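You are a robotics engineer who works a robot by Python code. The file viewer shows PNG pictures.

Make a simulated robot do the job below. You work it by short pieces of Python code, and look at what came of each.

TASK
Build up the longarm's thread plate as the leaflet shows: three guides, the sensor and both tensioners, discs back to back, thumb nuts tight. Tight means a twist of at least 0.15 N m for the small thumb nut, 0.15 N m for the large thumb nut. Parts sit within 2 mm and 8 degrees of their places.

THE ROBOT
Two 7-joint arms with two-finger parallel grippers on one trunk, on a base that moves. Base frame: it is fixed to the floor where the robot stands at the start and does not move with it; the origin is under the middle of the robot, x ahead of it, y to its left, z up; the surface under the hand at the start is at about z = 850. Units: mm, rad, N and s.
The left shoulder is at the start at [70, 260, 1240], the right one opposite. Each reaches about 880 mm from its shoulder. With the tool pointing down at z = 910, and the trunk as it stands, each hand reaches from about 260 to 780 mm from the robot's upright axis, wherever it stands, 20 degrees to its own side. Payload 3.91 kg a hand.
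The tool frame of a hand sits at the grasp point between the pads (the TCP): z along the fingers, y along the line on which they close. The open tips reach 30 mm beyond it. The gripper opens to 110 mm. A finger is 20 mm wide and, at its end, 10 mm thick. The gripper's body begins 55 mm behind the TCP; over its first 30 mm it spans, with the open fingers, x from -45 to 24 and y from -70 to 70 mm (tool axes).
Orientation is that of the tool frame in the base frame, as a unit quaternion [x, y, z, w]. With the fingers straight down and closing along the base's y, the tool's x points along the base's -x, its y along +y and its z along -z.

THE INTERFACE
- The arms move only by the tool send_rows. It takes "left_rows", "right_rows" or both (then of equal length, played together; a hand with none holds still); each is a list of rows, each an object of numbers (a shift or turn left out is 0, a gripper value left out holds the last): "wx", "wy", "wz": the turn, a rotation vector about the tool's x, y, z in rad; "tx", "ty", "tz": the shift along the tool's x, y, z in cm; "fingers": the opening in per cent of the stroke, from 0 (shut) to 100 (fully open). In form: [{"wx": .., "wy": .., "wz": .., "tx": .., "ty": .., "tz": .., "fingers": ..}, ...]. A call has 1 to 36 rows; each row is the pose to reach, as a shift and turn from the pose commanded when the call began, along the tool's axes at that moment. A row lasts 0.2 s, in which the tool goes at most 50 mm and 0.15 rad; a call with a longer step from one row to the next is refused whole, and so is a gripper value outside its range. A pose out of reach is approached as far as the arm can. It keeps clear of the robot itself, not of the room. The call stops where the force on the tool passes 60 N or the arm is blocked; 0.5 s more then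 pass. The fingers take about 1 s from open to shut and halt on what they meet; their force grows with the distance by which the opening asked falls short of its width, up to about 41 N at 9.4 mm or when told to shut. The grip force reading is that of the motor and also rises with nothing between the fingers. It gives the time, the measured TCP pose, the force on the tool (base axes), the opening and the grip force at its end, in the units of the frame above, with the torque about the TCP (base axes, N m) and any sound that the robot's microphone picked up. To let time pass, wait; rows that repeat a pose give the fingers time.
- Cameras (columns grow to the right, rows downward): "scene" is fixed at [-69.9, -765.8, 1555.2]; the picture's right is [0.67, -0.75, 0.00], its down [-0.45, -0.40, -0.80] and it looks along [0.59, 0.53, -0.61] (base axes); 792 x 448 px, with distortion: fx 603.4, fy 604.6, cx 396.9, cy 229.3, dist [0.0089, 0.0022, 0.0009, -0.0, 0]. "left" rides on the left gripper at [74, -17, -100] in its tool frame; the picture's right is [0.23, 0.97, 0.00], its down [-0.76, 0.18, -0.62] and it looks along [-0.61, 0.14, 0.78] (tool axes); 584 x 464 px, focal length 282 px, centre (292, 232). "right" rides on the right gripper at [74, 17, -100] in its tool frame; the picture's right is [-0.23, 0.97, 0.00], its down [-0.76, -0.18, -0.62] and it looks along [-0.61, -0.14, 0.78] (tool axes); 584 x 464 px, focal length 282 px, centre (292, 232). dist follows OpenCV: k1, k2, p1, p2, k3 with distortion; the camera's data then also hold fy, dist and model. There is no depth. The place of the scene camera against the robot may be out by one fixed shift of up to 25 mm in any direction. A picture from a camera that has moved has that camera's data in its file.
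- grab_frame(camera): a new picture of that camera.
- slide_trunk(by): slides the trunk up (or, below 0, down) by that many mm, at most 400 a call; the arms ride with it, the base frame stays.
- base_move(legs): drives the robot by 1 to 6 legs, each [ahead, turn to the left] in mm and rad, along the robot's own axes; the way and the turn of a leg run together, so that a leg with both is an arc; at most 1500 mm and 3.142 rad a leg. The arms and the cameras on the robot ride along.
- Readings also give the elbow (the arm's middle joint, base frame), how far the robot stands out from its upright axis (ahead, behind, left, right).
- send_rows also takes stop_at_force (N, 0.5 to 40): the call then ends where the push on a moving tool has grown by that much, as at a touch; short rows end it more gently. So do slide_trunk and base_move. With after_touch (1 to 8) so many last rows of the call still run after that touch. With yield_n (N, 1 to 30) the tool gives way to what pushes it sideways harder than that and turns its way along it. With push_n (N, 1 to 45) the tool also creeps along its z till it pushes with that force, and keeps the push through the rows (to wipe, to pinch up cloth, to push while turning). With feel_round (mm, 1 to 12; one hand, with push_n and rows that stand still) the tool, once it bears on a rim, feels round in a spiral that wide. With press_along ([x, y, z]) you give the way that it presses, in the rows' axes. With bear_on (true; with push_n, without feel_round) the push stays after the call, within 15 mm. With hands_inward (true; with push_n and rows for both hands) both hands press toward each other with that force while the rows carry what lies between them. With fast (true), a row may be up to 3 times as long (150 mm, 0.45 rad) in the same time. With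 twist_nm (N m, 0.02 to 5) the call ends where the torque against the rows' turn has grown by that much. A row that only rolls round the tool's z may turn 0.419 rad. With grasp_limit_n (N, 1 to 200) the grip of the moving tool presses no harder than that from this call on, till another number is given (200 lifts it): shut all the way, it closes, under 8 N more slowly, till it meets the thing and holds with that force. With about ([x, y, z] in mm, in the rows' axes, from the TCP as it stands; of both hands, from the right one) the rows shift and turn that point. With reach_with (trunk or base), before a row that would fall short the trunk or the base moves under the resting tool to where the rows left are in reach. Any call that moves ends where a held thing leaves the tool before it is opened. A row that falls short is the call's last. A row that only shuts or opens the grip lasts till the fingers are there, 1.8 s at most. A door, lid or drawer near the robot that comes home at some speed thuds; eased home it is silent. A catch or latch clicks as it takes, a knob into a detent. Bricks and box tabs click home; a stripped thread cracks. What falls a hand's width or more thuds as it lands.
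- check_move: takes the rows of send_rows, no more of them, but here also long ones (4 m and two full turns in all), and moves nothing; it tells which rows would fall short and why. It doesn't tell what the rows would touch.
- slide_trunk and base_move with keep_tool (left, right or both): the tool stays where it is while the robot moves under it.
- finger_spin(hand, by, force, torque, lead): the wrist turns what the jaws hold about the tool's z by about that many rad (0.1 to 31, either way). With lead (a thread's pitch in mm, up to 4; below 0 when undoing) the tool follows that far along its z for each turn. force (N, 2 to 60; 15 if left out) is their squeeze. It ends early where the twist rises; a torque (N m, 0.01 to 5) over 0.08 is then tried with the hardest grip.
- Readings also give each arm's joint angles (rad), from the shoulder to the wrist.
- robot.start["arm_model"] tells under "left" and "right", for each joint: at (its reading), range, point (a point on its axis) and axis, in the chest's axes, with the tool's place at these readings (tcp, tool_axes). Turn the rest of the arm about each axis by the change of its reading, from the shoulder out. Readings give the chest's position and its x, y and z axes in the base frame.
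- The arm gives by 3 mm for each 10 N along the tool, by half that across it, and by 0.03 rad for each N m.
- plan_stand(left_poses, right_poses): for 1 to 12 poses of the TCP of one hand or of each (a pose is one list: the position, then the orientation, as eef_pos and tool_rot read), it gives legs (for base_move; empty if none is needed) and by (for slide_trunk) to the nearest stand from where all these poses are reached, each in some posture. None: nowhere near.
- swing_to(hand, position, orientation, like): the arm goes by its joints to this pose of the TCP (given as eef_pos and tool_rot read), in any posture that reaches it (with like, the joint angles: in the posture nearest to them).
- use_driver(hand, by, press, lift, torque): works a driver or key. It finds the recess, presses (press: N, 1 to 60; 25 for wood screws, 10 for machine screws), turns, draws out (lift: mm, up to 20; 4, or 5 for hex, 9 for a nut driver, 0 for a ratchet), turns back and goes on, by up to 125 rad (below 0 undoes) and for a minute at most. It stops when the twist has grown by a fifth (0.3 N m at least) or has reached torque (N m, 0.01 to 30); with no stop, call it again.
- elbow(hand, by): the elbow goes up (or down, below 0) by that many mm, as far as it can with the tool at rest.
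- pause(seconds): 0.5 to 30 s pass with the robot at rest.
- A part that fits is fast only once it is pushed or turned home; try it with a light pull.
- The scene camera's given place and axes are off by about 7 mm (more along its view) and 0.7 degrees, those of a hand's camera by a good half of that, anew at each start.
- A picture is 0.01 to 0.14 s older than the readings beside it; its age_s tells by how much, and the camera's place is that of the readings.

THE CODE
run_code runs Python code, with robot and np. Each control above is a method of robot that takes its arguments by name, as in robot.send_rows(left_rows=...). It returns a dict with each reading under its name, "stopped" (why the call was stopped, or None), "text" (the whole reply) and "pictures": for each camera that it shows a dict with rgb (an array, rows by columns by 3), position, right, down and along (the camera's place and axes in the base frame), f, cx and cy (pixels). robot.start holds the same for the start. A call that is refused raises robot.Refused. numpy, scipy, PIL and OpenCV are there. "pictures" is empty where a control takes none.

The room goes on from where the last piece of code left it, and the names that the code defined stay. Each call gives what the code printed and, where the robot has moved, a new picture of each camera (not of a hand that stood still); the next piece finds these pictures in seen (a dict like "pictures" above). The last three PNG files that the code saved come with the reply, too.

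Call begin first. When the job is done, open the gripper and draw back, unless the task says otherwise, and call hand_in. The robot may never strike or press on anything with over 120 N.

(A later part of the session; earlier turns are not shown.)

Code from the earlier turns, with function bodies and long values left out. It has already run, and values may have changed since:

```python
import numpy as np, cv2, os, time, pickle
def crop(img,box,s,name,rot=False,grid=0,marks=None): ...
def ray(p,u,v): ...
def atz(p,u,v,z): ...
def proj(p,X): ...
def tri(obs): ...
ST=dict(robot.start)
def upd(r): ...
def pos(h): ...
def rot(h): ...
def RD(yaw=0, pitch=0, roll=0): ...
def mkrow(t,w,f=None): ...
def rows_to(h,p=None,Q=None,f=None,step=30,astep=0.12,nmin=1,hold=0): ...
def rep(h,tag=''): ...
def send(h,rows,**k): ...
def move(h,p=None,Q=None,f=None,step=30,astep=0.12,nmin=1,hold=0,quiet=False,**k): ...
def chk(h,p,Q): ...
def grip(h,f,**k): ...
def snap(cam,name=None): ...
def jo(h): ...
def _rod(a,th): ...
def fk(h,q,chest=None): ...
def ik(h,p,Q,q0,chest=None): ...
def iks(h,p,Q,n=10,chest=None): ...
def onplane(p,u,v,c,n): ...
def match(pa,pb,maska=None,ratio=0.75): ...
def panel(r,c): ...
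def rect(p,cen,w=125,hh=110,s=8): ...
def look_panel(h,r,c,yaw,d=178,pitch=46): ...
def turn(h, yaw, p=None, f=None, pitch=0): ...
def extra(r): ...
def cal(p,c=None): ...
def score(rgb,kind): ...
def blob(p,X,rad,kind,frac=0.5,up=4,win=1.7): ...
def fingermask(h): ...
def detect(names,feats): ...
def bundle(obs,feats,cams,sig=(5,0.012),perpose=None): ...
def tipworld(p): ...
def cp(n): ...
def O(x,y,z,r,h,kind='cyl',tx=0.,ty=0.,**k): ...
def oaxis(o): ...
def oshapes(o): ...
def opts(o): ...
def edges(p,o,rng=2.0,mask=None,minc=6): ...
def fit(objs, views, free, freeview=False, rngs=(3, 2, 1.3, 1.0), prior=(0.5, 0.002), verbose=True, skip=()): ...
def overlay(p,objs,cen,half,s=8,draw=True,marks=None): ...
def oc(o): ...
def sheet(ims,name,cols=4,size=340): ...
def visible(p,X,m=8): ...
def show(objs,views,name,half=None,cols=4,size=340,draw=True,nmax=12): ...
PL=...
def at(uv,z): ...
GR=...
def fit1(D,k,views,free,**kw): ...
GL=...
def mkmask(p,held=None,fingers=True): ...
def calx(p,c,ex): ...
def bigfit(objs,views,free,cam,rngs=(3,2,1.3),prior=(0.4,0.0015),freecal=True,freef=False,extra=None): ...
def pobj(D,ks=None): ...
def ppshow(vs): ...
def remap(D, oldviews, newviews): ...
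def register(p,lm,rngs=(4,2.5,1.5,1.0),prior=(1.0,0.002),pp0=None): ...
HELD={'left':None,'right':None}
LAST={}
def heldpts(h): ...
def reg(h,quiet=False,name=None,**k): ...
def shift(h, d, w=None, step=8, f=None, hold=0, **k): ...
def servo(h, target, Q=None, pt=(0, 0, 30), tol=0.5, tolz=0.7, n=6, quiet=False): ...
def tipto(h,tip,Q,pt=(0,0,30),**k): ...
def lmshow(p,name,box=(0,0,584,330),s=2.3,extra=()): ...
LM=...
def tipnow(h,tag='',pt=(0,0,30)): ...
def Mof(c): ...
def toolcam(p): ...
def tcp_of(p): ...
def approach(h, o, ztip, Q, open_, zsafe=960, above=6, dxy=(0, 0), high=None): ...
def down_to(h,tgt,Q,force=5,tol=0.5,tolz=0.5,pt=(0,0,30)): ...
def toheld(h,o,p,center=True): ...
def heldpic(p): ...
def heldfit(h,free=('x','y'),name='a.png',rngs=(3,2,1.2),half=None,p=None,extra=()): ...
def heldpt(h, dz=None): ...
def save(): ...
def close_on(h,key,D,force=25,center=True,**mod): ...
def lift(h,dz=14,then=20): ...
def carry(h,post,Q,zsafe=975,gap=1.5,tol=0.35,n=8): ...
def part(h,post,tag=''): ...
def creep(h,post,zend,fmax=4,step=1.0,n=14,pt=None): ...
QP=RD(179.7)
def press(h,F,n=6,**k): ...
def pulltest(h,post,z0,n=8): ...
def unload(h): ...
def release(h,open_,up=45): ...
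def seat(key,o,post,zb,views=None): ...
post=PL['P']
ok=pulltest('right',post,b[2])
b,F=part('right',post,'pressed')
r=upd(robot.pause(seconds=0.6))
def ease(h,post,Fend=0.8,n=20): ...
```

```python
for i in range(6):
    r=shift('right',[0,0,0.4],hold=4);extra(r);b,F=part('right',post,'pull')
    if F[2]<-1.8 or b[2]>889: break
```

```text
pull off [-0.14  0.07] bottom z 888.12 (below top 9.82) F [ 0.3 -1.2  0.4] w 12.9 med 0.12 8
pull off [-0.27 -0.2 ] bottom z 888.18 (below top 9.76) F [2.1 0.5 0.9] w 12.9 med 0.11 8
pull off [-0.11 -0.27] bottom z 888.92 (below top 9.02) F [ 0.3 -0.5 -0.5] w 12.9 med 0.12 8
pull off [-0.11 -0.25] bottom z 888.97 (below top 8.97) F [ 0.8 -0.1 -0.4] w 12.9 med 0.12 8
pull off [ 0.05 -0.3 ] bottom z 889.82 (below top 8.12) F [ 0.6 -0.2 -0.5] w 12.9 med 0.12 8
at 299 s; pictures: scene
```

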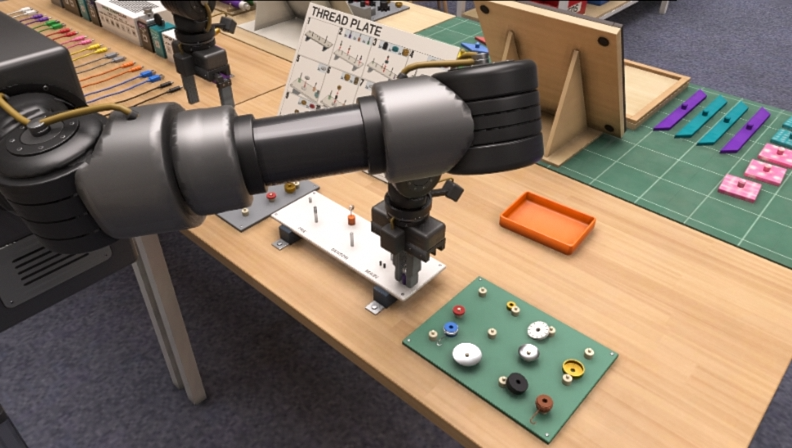

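```python
shift('right',[0,0,6],step=1.5);part('right',post,'up')
creep('right',post,889.0)
r=press('right',5);part('right',post,'pressed')
```

```text
up off [-0.1  -0.46] bottom z 895.25 (below top 2.69) F [ 1.2  1.9 -1. ] w 12.9 med 0.12 8
0 off [-0.15 -0.44] bottom z 894.79 (below top 3.15) F [1.2 1.6 1. ] w 12.9 med 0.13 8
1 off [-0.05 -0.43] bottom z 892.57 (below top 5.37) F [-0.9  1.6  0.2] w 12.9 med 0.13 8
2 off [-0.01 -0.42] bottom z 892.45 (below top 5.49) F [0.5 1.1 1. ] w 12.9 med 0.12 8
3 off [-0.25  0.11] bottom z 891.24 (below top 6.70) F [0.4 0.  0.6] w 12.9 med 0.13 8
4 off [-0.27 -0.21] bottom z 891.14 (below top 6.80) F [1.6 0.7 0.9] w 12.9 med 0.11 8
5 off [-0.16 -0.27] bottom z 889.54 (below top 8.40) F [-0.1  1.2  0.2] w 12.9 med 0.11 8
6 off [-0.03 -0.35] bottom z 888.30 (below top 9.64) F [0.7 0.4 0. ] w 12.9 med 0.12 8
  >> heard: snap
pressed off [ 0.11 -0.  ] bottom z 888.23 (below top 9.71) F [-1.5  0.8  5.2] w 12.9 med 0.12 8
at 306 s; pictures: scene
```

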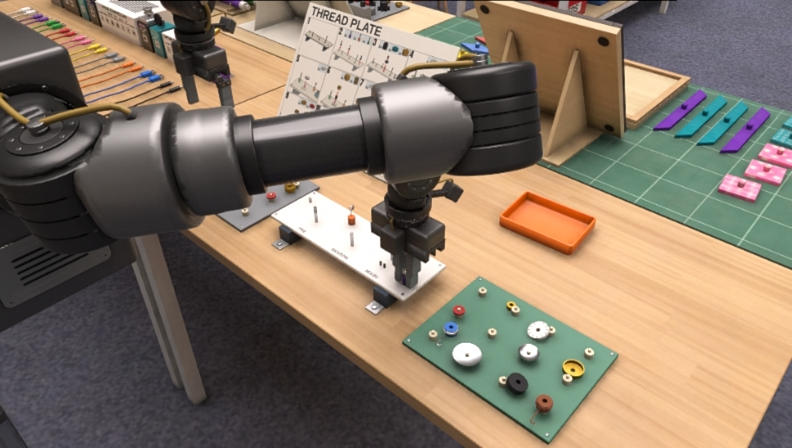

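```python
release('right',28,50)
del LM['P'];seat('purple',GR['purple'],post,888.0)
p=reg('right');lmshow(p,'a.png',box=(150,50,450,250),s=4)
shift('right',[0,0,40],step=15);move('right',[500,-450,1020],RD(180))
o=GL['green']
approach('left',o,871.5,RD(180),28,zsafe=975,high=918)
p=down_to('left',[o['x'],o['y'],871.5],RD(180))
p=LAST['left'];tc=toolcam(p);w=p['w']/2
crop(p['rgb'],(190,130,370,310),5,'b.png',marks=proj(tc,np.array([[x,s*y,z] for x in(-10,10) for y in(w,w+10) for s in(-1,1) for z in (30,10)])))
```

```text
reg tip [ 468.48 -314.96  938.45] corr [ 0.48 -1.14  0.55] tilt [0.04 0.17] med 0.12 n 446 12
 right t 312.4 p [ 498.8 -451.  1024. ] ypr [-180.    -0.    -0.3] F [ 0.8 -0.4 -0.6] T [-0.01  0.    0.  ] w 28.2 gf 0.1 stop None
 left t 313.8 p [ 556.1  253.6 1001.5] ypr [179.9  -0.1   0.1] F [-0.5  0.2  0.8] T [ 0.03 -0.01  0.01] w 28.1 gf 0.2 stop None
  servo err [-1.85 -1.72 -7.7 ] ang [-0.12  0.1   0.11] med 0.15 n 377 8
  servo err [ 0.14  0.5  -0.4 ] ang [-0.05  0.14  0.13] med 0.15 n 375 8
  servo err [-1.73 -0.62 -0.92] ang [-0.1   0.15  0.11] med 0.19 n 265 6
  servo err [ 0.23  0.09 -0.8 ] ang [-0.13  0.19  0.05] med 0.20 n 267 6
  servo err [1.01 1.31 0.76] ang [-0.05  0.22  0.02] med 0.18 n 265 6
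  servo err [-0.1  -0.54 -0.18] ang [-0.08  0.16  0.1 ] med 0.21 n 262 6
  servo err [-0.18  0.96 -0.  ] ang [-0.07  0.11  0.07] med 0.20 n 265 6
at 321 s; pictures: scene, right, left, a.png, b.png
```

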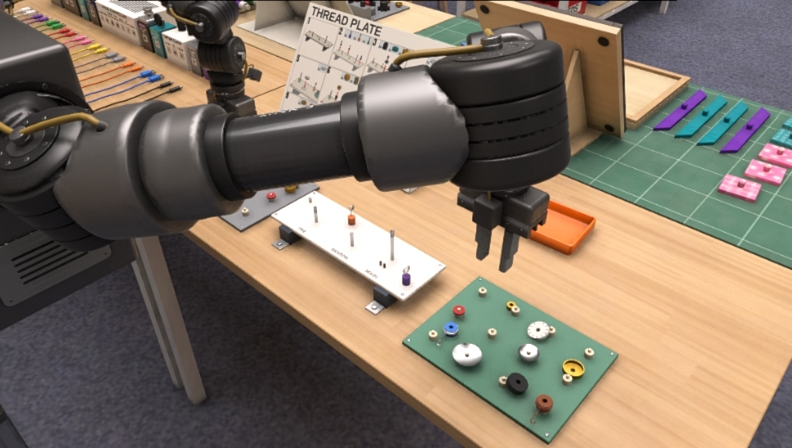

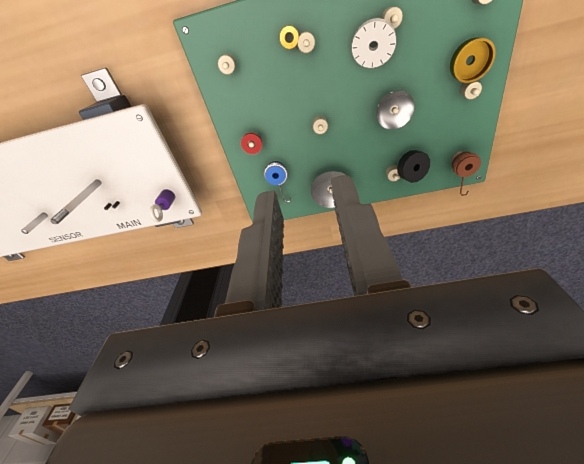

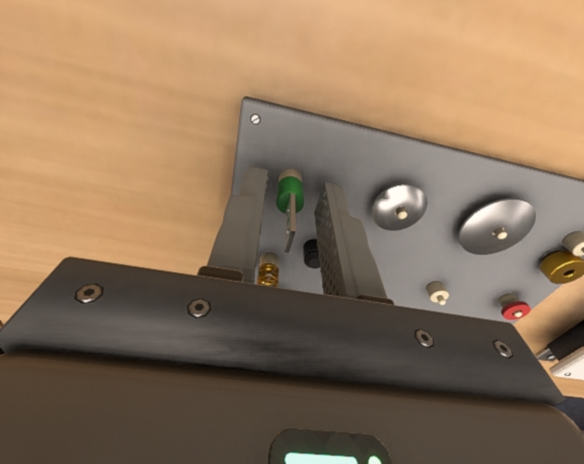

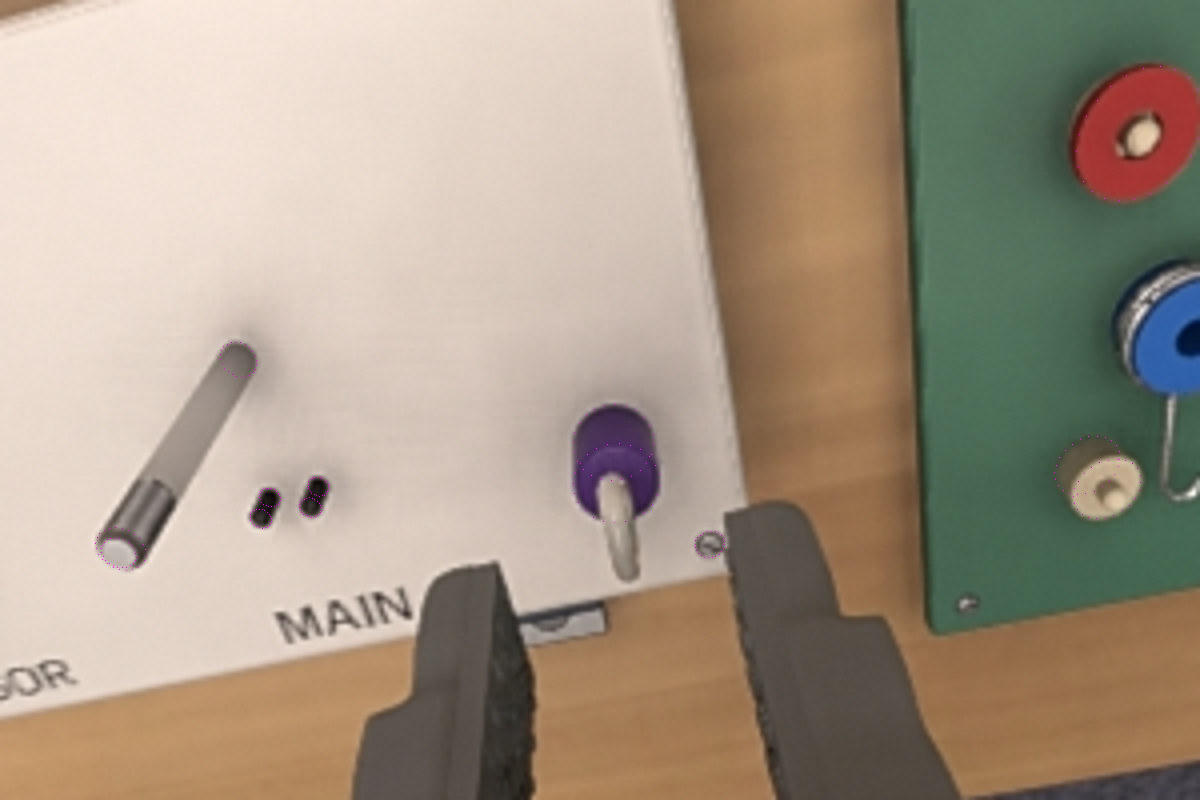

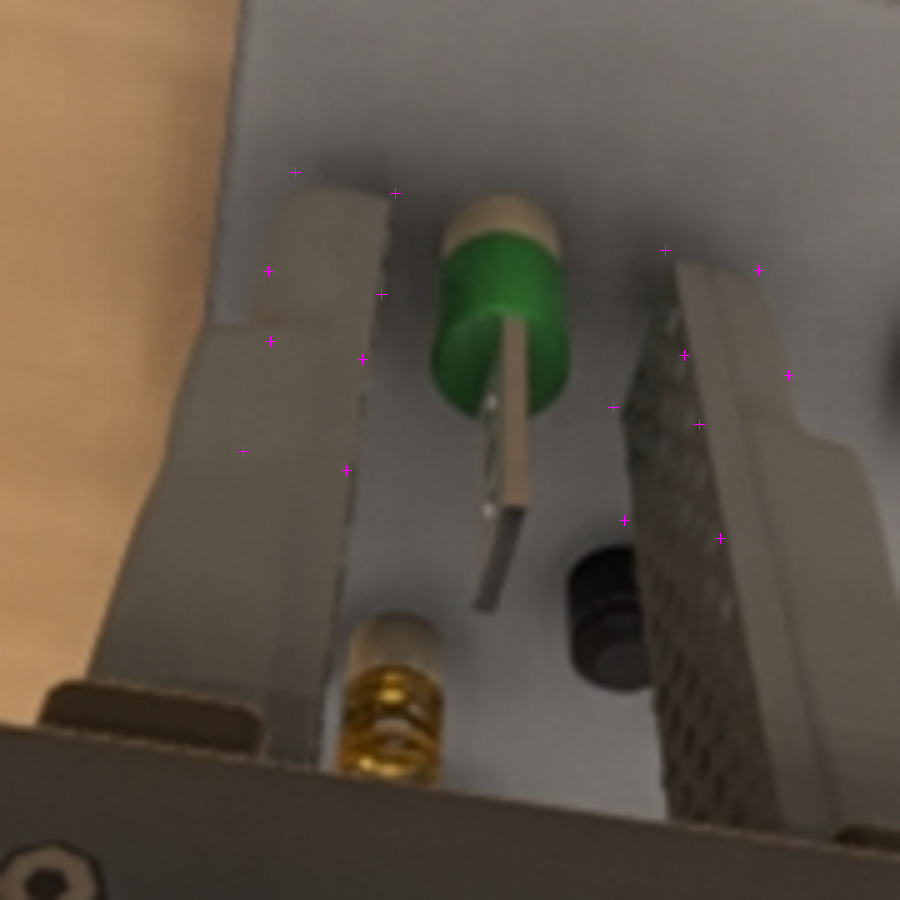

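```python
servo('left',[o['x'],o['y'],871.5],RD(180),tol=0.55,tolz=0.9)
close_on('left','green',GL,30,up=28)
lift('left')
heldfit('left')
print(heldpt('left'))
```

```text
servo err [-0.17  0.96  0.  ] ang [-0.06  0.12  0.06] med 0.20 n 266 6
  servo err [-0.28 -0.58  0.07] ang [-0.11  0.16  0.08] med 0.20 n 263 6
  servo err [0.21 0.04 1.18] ang [-0.15  0.25  0.07] med 0.17 n 251 5
  servo err [ 0.5  -0.5  -0.77] ang [-0.15  0.2   0.09] med 0.19 n 265 6
  servo err [-0.32  0.37 -0.34] ang [-0.14  0.17  0.1 ] med 0.19 n 263 6
closed left t 324.4 p [558.1 254.5 901.5] ypr [-179.9   -0.1   -0.1] F [-0.3  0.  -0.5] T [0.02 0.06 0.02] w 13.4 gf 25.1 stop None
reg tip [558.09 254.1  871.26] corr [-0.07 -0.46 -0.24] tilt [-0.01 -0.02] med 0.22 n 188 4
held as grasped {'x': np.float64(-0.34), 'y': np.float64(-0.32), 'z': np.float64(-17.71), 'tx': np.float64(0.0), 'ty': np.float64(0.0)}
lifted left t 326.0 p [557.5 256.1 915.7] ypr [-179.9   -0.1   -0.1] F [-0.5 -0.1  0. ] T [-0.01 -0.02  0.  ] w 13.4 gf 25.5 stop None
held    x=-0.39 y=0.14 | n 18 med|r| 0.10
[ 0.39  0.14 33.26]
at 327 s; pictures: scene, left, a.png
```

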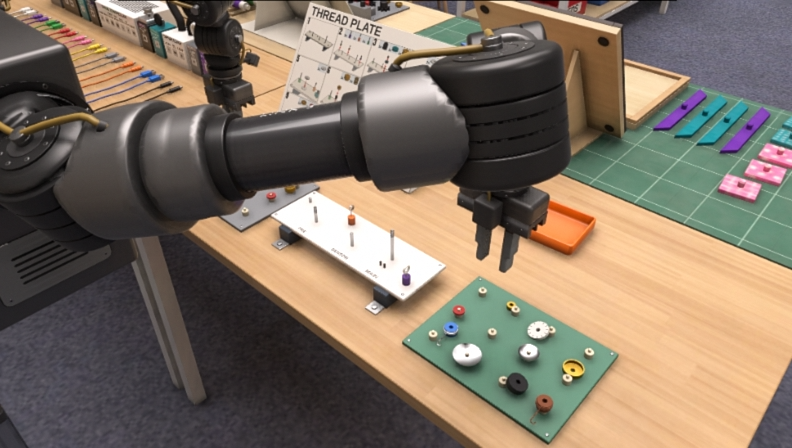

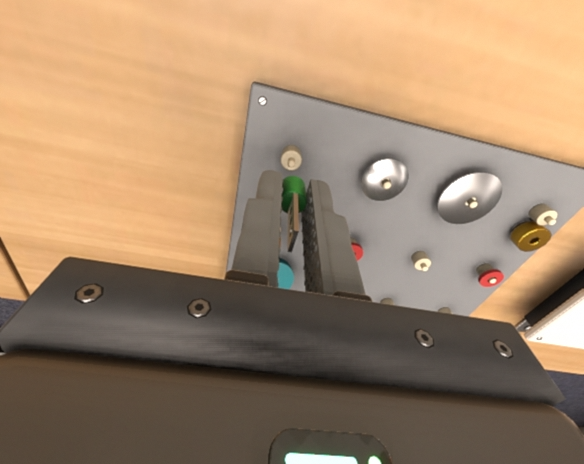

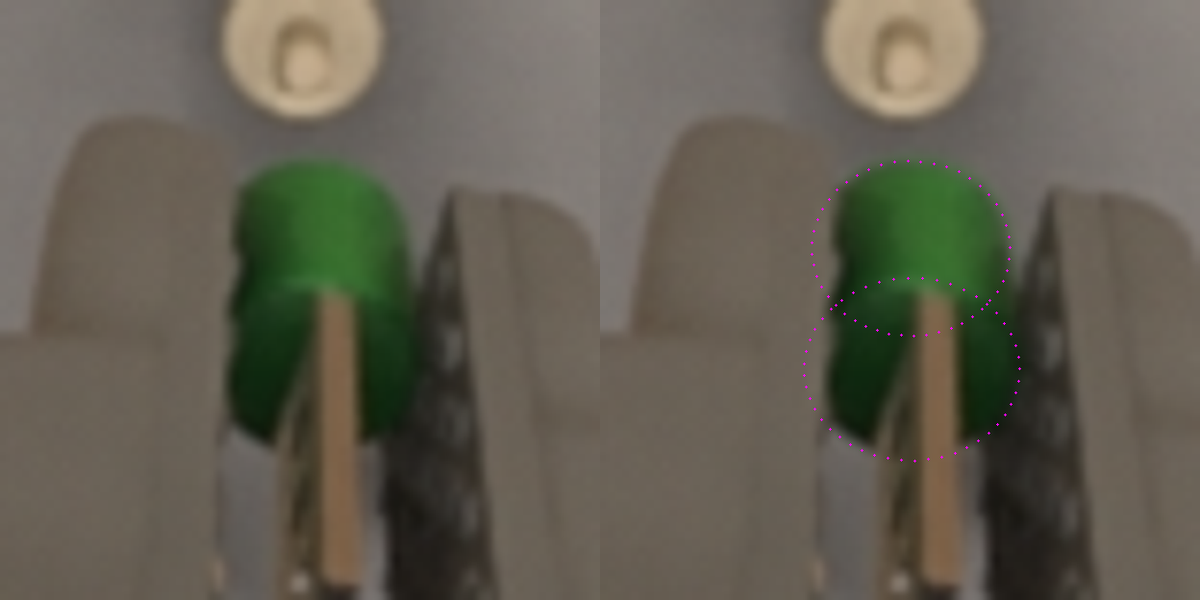

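```python
q=heldpic(snap('left'))
for z in (6,8,10):
    a=atz(q,292.5,231.5,z);b=atz(q,286.3,251.2,z);print(a,b,np.degrees(np.arctan2(*(b-a)[1::-1])))
crop(q['rgb'],(270,185,320,265),12,'a.png',grid=10)
post=PL['G']
carry('left',post,QP)
creep('left',post,888.6)
```

```text
[-1.24  0.08  6.  ] [10.39 -0.06  6.  ] -0.6946042007653134
[-2.79 -0.29  8.  ] [ 8.6  -0.43  8.  ] -0.6946042007653298
[-4.33 -0.66 10.  ] [ 6.81 -0.79 10.  ] -0.6946042007653269
 left t 331.1 p [ 515.5  -32.6 1006. ] ypr [179.8   0.3   0.1] F [-0.6  0.3 -0.6] T [ 0.   -0.01  0.  ] w 13.4 gf 25.1 stop None
  servo err [ 0.61  0.74 -3.3 ] ang [0.07 0.4  0.04] med 0.19 n 491 12
  servo err [-0.16 -0.94 -0.02] ang [ 0.03 -0.36  0.06] med 0.19 n 486 12
  servo err [-0.44 -0.8   1.27] ang [-0.29  0.02  0.04] med 0.19 n 488 12
  servo err [-0.6  -0.41 -0.58] ang [-0.31  0.    0.06] med 0.19 n 487 12
  servo err [-0.59 -0.41 -6.07] ang [-0.31  0.    0.06] med 0.19 n 488 12
  servo err [0.47 1.07 0.23] ang [-0.36  0.1   0.02] med 0.22 n 473 12
  servo err [ 0.5  -0.04  0.39] ang [ 0.37 -0.01  0.07] med 0.19 n 480 12
  servo err [ 0.54 -0.28 -0.33] ang [-0.35  0.02  0.07] med 0.19 n 479 12
  servo err [-0.31 -0.99 -0.11] ang [ 0.35 -0.05  0.09] med 0.20 n 472 11
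  servo err [-0.52  0.93 -1.01] ang [-0.28  0.   -0.42] med 0.18 n 474 12
  servo err [-0.64 -0.07  0.4 ] ang [-0.01  0.32  0.05] med 0.19 n 470 11
  servo err [-0.19 -0.6  -0.34] ang [0.02 0.34 0.04] med 0.19 n 473 11
  servo err [-0.4  -0.46 -0.22] ang [ 0.28 -0.03  0.03] med 0.21 n 472 11
0 off [0.46 0.3 ] bottom z 898.61 (below top -0.45) F [-0.6  0.2 -0.6] w 13.4 med 0.21 11
1 off [0.68 0.11] bottom z 897.26 (below top 0.91) F [-0.7 -0.3  0.9] w 13.4 med 0.20 11
2 off [ 0.19 -0.2 ] bottom z 897.02 (below top 1.14) F [-0.1  0.6  0. ] w 13.4 med 0.20 11
3 off [-0.17  0.13] bottom z 895.73 (below top 2.43) F [ 1.  -0.2  0. ] w 13.4 med 0.19 11
4 off [-0.24 -0.22] bottom z 894.56 (below top 3.61) F [0.9 1.3 0. ] w 13.4 med 0.21 11
5 off [-0.22 -0.31] bottom z 893.52 (below top 4.65) F [ 1.1  2.4 -0.3] w 13.4 med 0.20 11
6 off [-0.12 -0.31] bottom z 892.30 (below top 5.86) F [0.9 0.5 0.5] w 13.4 med 0.20 11
7 off [-0.25 -0.05] bottom z 892.08 (below top 6.09) F [0.5 0.2 0. ] w 13.4 med 0.21 11
8 off [-0.11 -0.22] bottom z 890.80 (below top 7.36) F [0.4 0.5 0.5] w 13.4 med 0.21 10
9 off [-0.31 -0.1 ] bottom z 889.85 (below top 8.32) F [2.2 0.  1.3] w 13.4 med 0.19 10
10 off [-0.24 -0.17] bottom z 888.56 (below top 9.60) F [ 1.9 -0.4 -0.8] w 13.4 med 0.21 10
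at 345 s; pictures: scene, left, a.png
```

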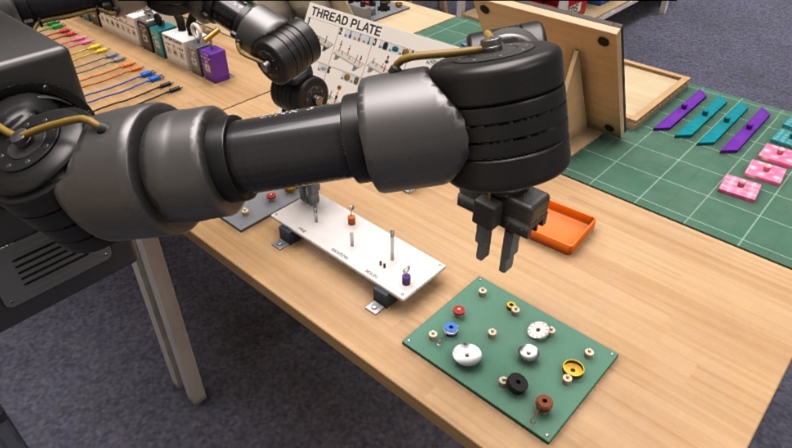

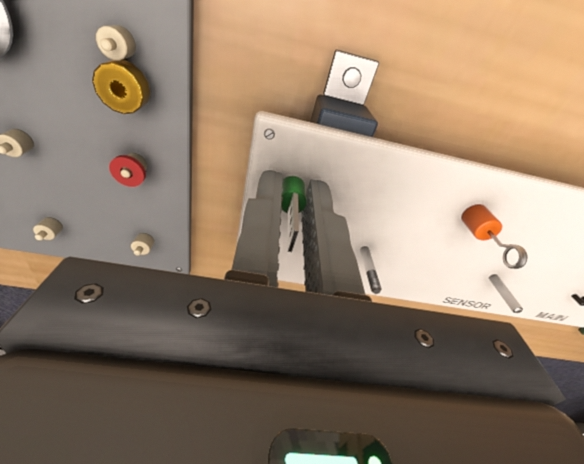

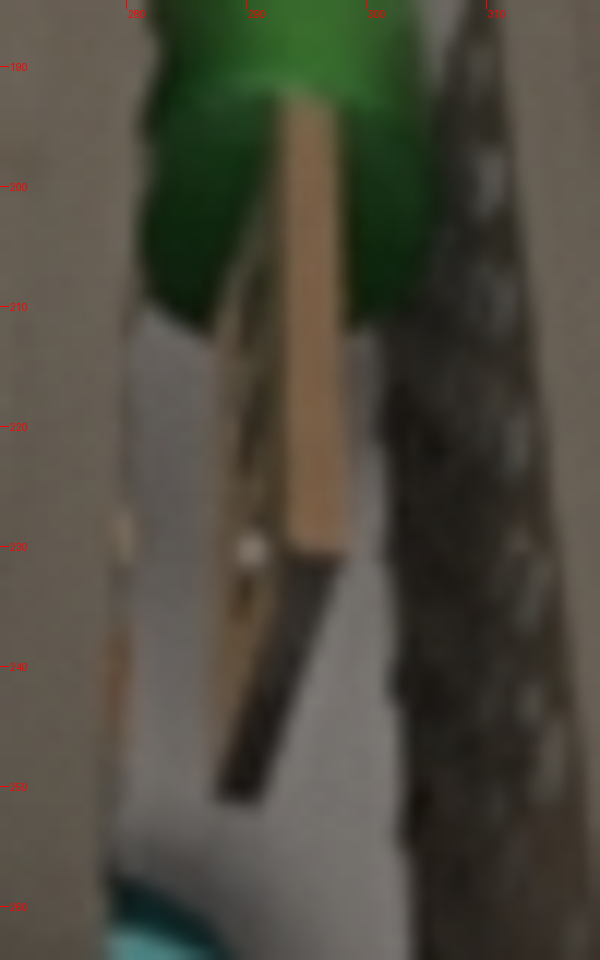

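```python
src=open('lib7.py').read()
def servo(h,target,Q=None,pt=(0,0,30),tol=0.5,tolz=0.7,n=6,quiet=True):
    for i in range(n+1):
        p=reg(h,quiet=True);e=np.array(target,float)-p['T']-p['Q'].apply(pt)
        w=np.zeros(3) if Q is None else (Q*p['Q'].inv()).as_rotvec()
        done=(np.hypot(*e[:2])<tol and abs(e[2])<tolz and np.linalg.norm(w)<0.015) or i==n
        if not quiet or done: print('  servo',i,'err',e,'ang',np.degrees(w),'med %.2f'%p['med'],'n',sum(p['used'].values()),len(p['used']))
        if done: return p
        if np.linalg.norm(w)<0.011: w=w*0
        g=1.0 if np.linalg.norm(e)>2 else 0.65
        shift(h,g*e-np.cross(w,p['Q'].apply(pt)),w,step=10)
r=press('left',6);part('left',post,'pressed')
if 'snap' in r['text']:
    release('left',28,55)
    del LM['G'];seat('green',GL['green'],post,888.2)
    p=reg('left');lmshow(p,'a.png',box=(150,50,450,250),s=4)
```

```text
>> heard: snap
pressed off [ 0.18 -0.  ] bottom z 888.26 (below top 9.90) F [2.5 1.2 5.6] w 13.4 med 0.21 10
reg tip [513.37 -31.09 944.42] corr [-1.57 -1.65 -0.28] tilt [-0.12  0.1 ] med 0.18 n 550 15
at 350 s; pictures: scene, left, a.png
```

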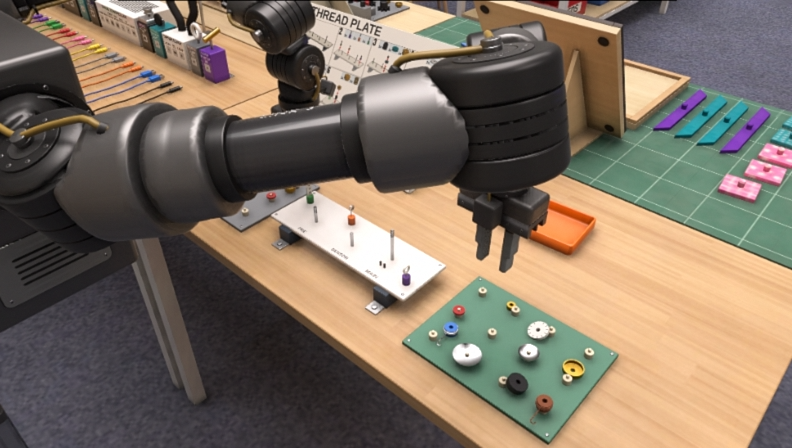

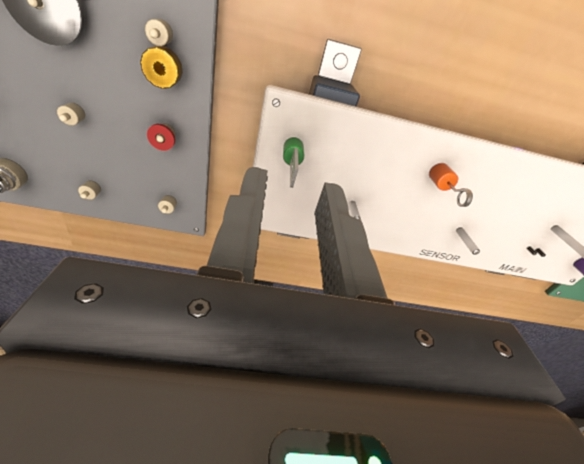

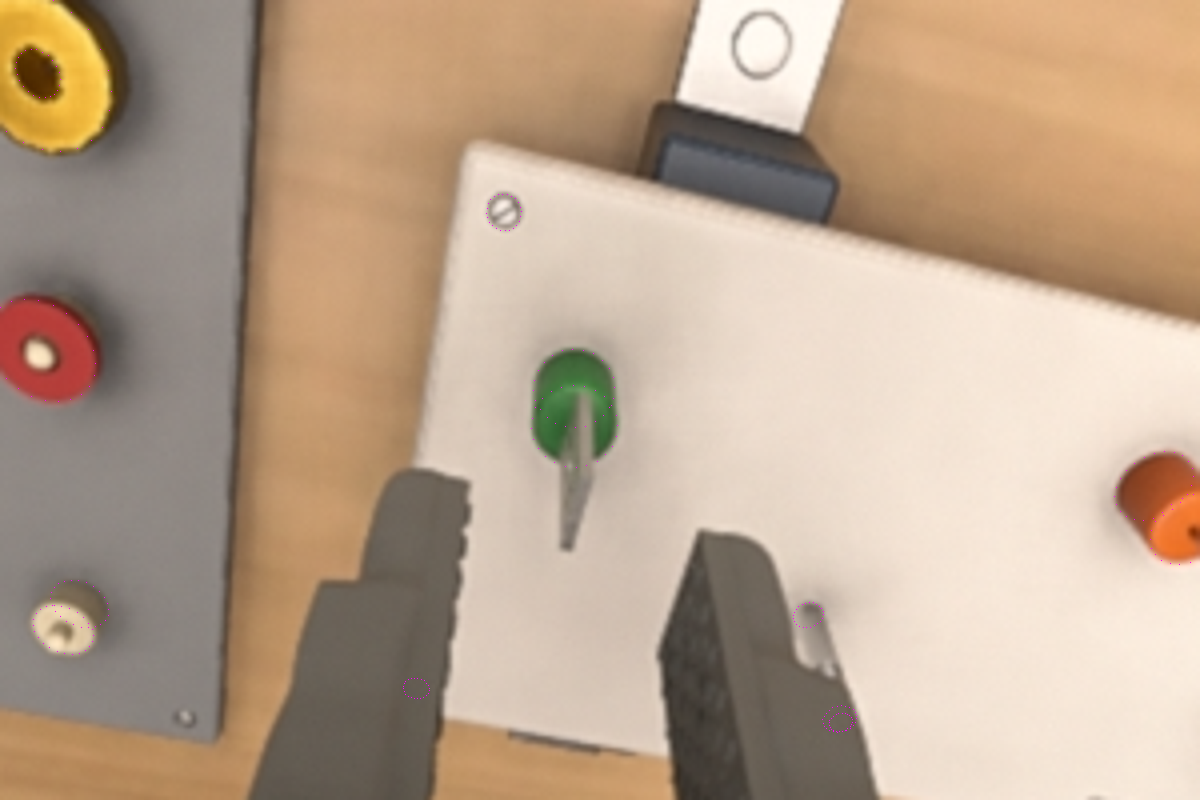

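```python
def pegR(i,j): return O(427.55+63.95*i-0.22*j,-405.0-0.23*i-63.98*j,868.25,6.3,10.5)
def pegL(i,j): return O(429.41+64.05*i+0.3*j,62.8-0.3*i+64.08*j,868.15,6.3,10.6)
LM['pR20']=pegR(2,0);LM['pR11']=pegR(1,1);LM['pL23']=pegL(2,3);LM['pegA']=pegL(1,1)
for k in('pegS','pegDi','pegCu','pegN','brown'): LM[k]=GR[k]
LM['pegSn']=pegL(2,0);LM['pegT']=pegL(0,3)
shift('left',[0,0,35],step=15);move('left',[490,200,1020],RD(180))
o=GR['spacer'];pg=GR['pegS']
u=oc(o)[:2]-oc(pg)[:2];u/=np.linalg.norm(u);yaw=np.degrees(np.arctan2(-u[1],-u[0]));print(u,yaw)
Qg=RD(yaw)
approach('right',o,860,Qg,26,zsafe=975,high=885,dxy=1.5*u)
p=down_to('right',[*(oc(o)[:2]+1.5*u),860.3],Qg)
lmshow(LAST['right'],'a.png',box=(190,100,430,280),s=5)
```

```text
left t 353.3 p [ 490.3  200.2 1019.3] ypr [179.8   0.1   0. ] F [-0.2  0.2  0.6] T [ 0.01 -0.01  0.  ] w 28.0 gf 0.1 stop None
[0.46 0.89] -117.13541363119568
 right t 355.2 p [ 562.8 -454.8 1002.1] ypr [-117.1    0.6    0.1] F [-0.2 -0.1  0.8] T [-0.01  0.    0.02] w 26.8 gf 0.1 stop None
  servo 1 err [ 0.26 -0.64 -0.33] ang [0.29 0.14 0.16] med 0.18 n 395 9
  servo 3 err [-0.31  0.01 -0.08] ang [0.27 0.15 0.17] med 0.19 n 352 7
at 361 s; pictures: scene, right, left, a.png
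```

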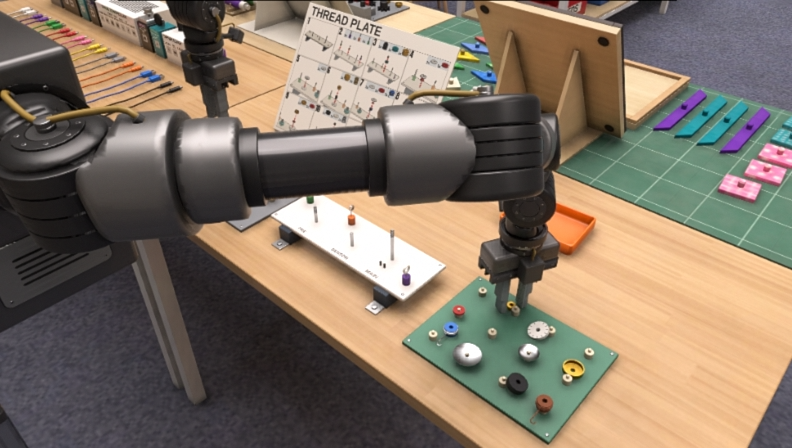

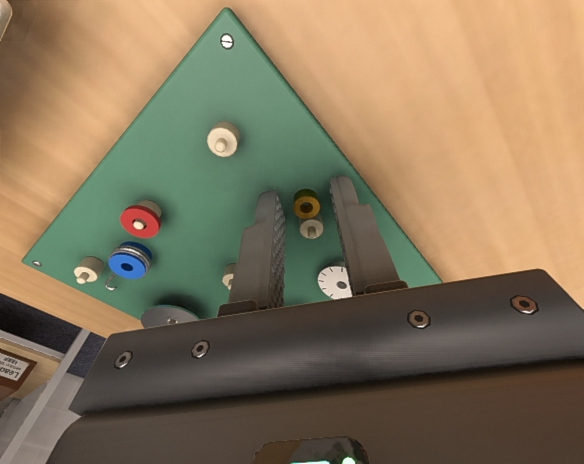

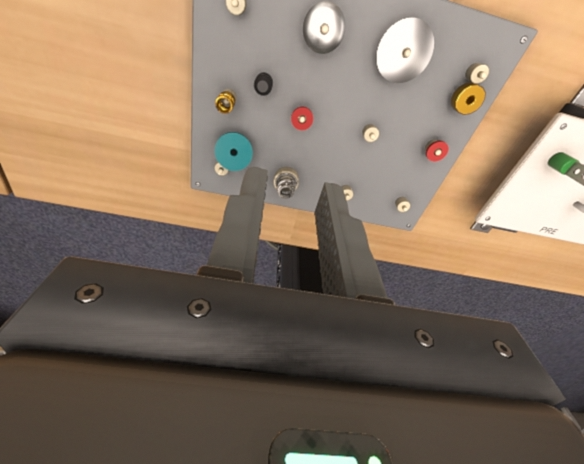

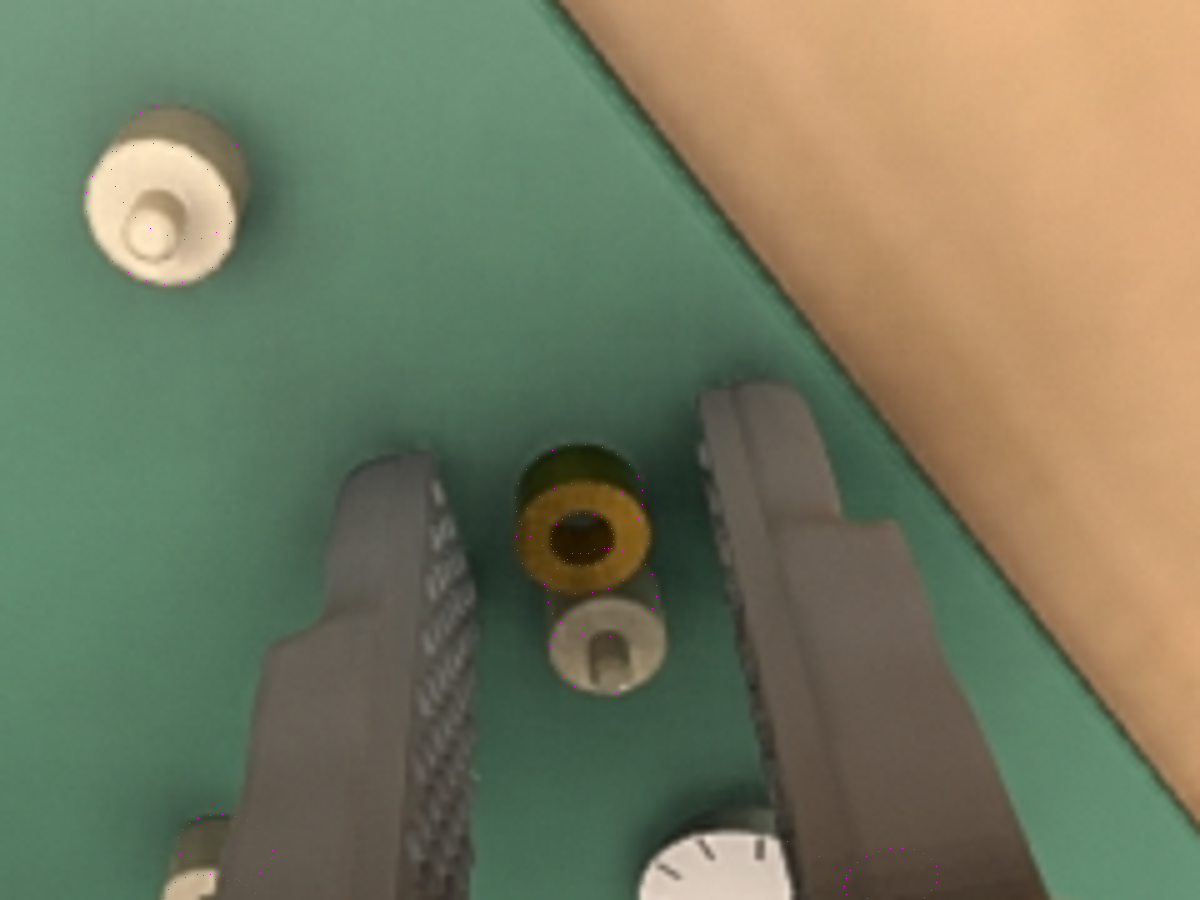

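```python
close_on('right','spacer',GR,25)
shift('right',[*(1.5*u),1.5]);lift('right',16)
heldfit('right')
print(heldpt('right'))
post=PL['SEN']
if ST['right_grip_width']>10: carry('right',post,QP)
```

```text
closed right t 362.2 p [ 563.6 -455.2  888.7] ypr [-117.5    0.1    0.2] F [-0.7 -0.2  0. ] T [-0.02  0.   -0.03] w 12.4 gf 22.5 stop None
reg tip [ 563.15 -456.77  859.79] corr [-0.51 -1.47  1.09] tilt [ 0.12 -0.26] med 0.22 n 218 6
held as grasped {'x': np.float64(1.72), 'y': np.float64(-1.19), 'z': np.float64(-23.84), 'tx': np.float64(0.0), 'ty': np.float64(0.0)}
lifted right t 364.6 p [ 564.7 -453.8  907. ] ypr [-117.3    0.1    0.2] F [ 0.  -0.3 -0.2] T [ 0.01 -0.05  0.03] w 12.4 gf 22.5 stop None
held    x=1.70 y=0.16 | n 49 med|r| 0.20
[-1.68  0.16 31.52]
 right t 369.9 p [ 479.6 -182.7 1005.6] ypr [179.9   0.3  -0.2] F [-0.1 -0.6  1.3] T [-0.03  0.05 -0.02] w 12.4 gf 22.2 stop None
  servo 1 err [-0.59 -0.19 -0.22] ang [-0.    0.01  0.23] med 0.14 n 476 14
  servo 5 err [ 0.03 -0.33 -0.5 ] ang [-0.03 -0.01  0.26] med 0.14 n 448 12
at 374 s; pictures: scene, right, a.png
```

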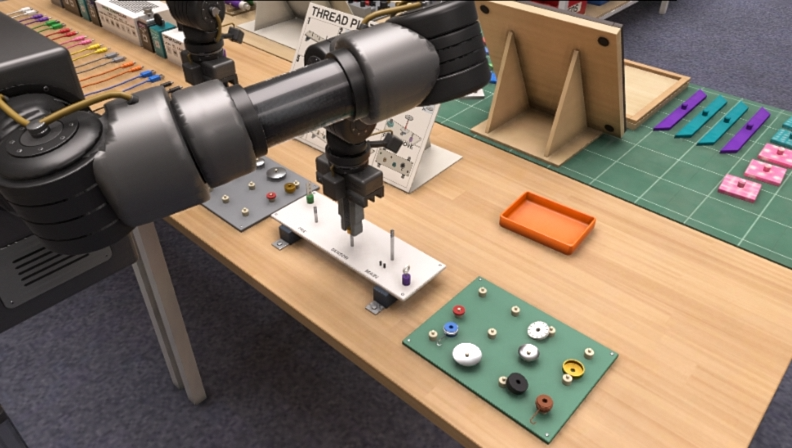

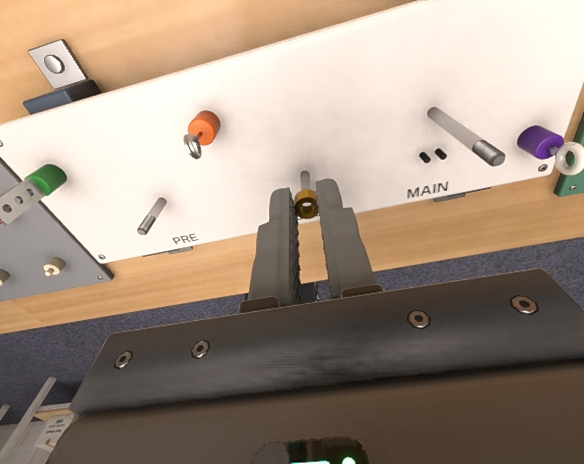

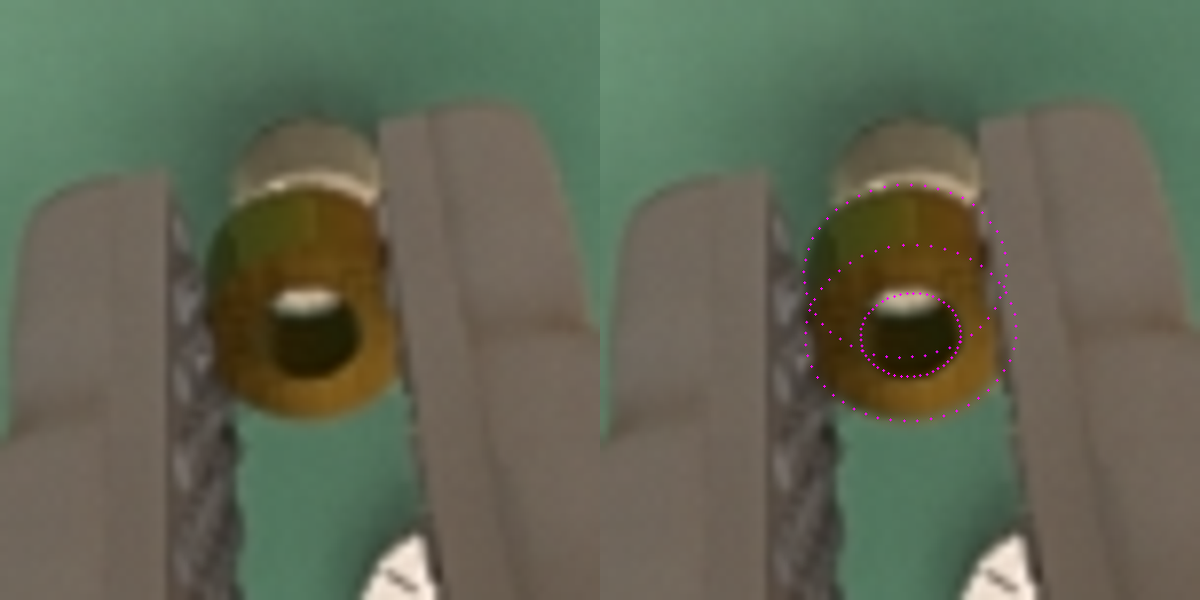

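```python
def creep(h,post,zend,fmax=3.5,n=45,fast=3.0,entry=3.5,verbose=True):
    for i in range(n):
        p=LAST[h];b=p['T']+p['Q'].apply(heldpt(h));e=np.array([post['x'],post['y']])-b[:2]
        if b[2]<zend+0.3: return True
        F=np.array(ST[h+'_wrist_force'])
        step=1.0 if b[2]>post['z']-entry else min(fast,max(1.0,(b[2]-zend)/2))
        lat=0.5*e+0.1*np.where(abs(F[:2])>1.2,F[:2],0)
        r=shift(h,[*lat,-min(step,b[2]-zend+0.2)],step=1.5,hold=1);extra(r);b,F=part(h,post,i)
        if F[2]>fmax or np.hypot(*F[:2])>7 or r['stopped']: return False
    return False
ok=creep('right',post,888.3);print(ok)
b,F=part('right',post)
if b[2]<889.2:
    release('right',26,45)
    seat('spacer',GR['spacer'],post,888.2);LM['SEN']=dict(PL['SEN'],h=18)
    p=reg('right');lmshow(p,'a.png',box=(150,50,450,250),s=4)
```

```text
0 off [0.41 0.5 ] bottom z 916.88 (below top -0.43) F [-0.7 -0.1  0.3] w 12.4 med 0.15 12
1 off [-0.42 -0.3 ] bottom z 915.07 (below top 1.37) F [ 1.1  0.4 -0.2] w 12.4 med 0.14 12
2 off [ 0.03 -0.39] bottom z 914.59 (below top 1.86) F [ 0.9 -0.1  0.2] w 12.4 med 0.14 12
3 off [ 0.39 -0.39] bottom z 914.21 (below top 2.24) F [-0.4  0.5 -0.2] w 12.4 med 0.13 12
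4 off [ 0.63 -0.38] bottom z 912.88 (below top 3.56) F [ 0.9 -0.7  0. ] w 12.4 med 0.13 12
5 off [-0.53 -0.33] bottom z 910.47 (below top 5.98) F [0.4 0.5 0.8] w 12.4 med 0.15 11
6 off [-0.36 -0.69] bottom z 907.44 (below top 9.01) F [0.5 1.3 0.6] w 12.4 med 0.14 11
7 off [ 0.11 -0.68] bottom z 903.79 (below top 12.66) F [-0.9 -0.5  0.3] w 12.4 med 0.15 11
8 off [0.68 0.07] bottom z 901.29 (below top 15.16) F [-0.9  0.4 -0.7] w 12.4 med 0.14 11
9 off [0.58 0.4 ] bottom z 898.11 (below top 18.33) F [ 0.6 -0.6 -0.2] w 12.4 med 0.17 11
10 off [-0.26  0.55] bottom z 895.21 (below top 21.23) F [ 0.5  0.  -0.3] w 12.4 med 0.14 11
11 off [-0.47 -0.02] bottom z 891.97 (below top 24.48) F [ 0.1 -0.4 -0.2] w 12.4 med 0.16 11
12 off [-0.14  0.05] bottom z 890.64 (below top 25.81) F [0.2 0.3 0.5] w 12.4 med 0.15 11
13 off [-0.29  0.58] bottom z 889.18 (below top 27.26) F [-0.1 -0.3  0.7] w 12.4 med 0.16 11
14 off [ 0.65 -0.06] bottom z 888.84 (below top 27.60) F [ 0.   0.1 -0.7] w 12.4 med 0.16 11
15 off [0.57 0.36] bottom z 888.33 (below top 28.12) F [-0.5  0.1  2.3] w 12.4 med 0.15 11
True
 off [0.57 0.36] bottom z 888.33 (below top 28.12) F [-0.5  0.1  2.3] w 12.4 med 0.15 11
reg tip [ 476.69 -182.09  933.25] corr [ 0.45 -0.65 -0.65] tilt [ 0.01 -0.01] med 0.16 n 556 15
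at 390 s; pictures: scene, right, a.png
```

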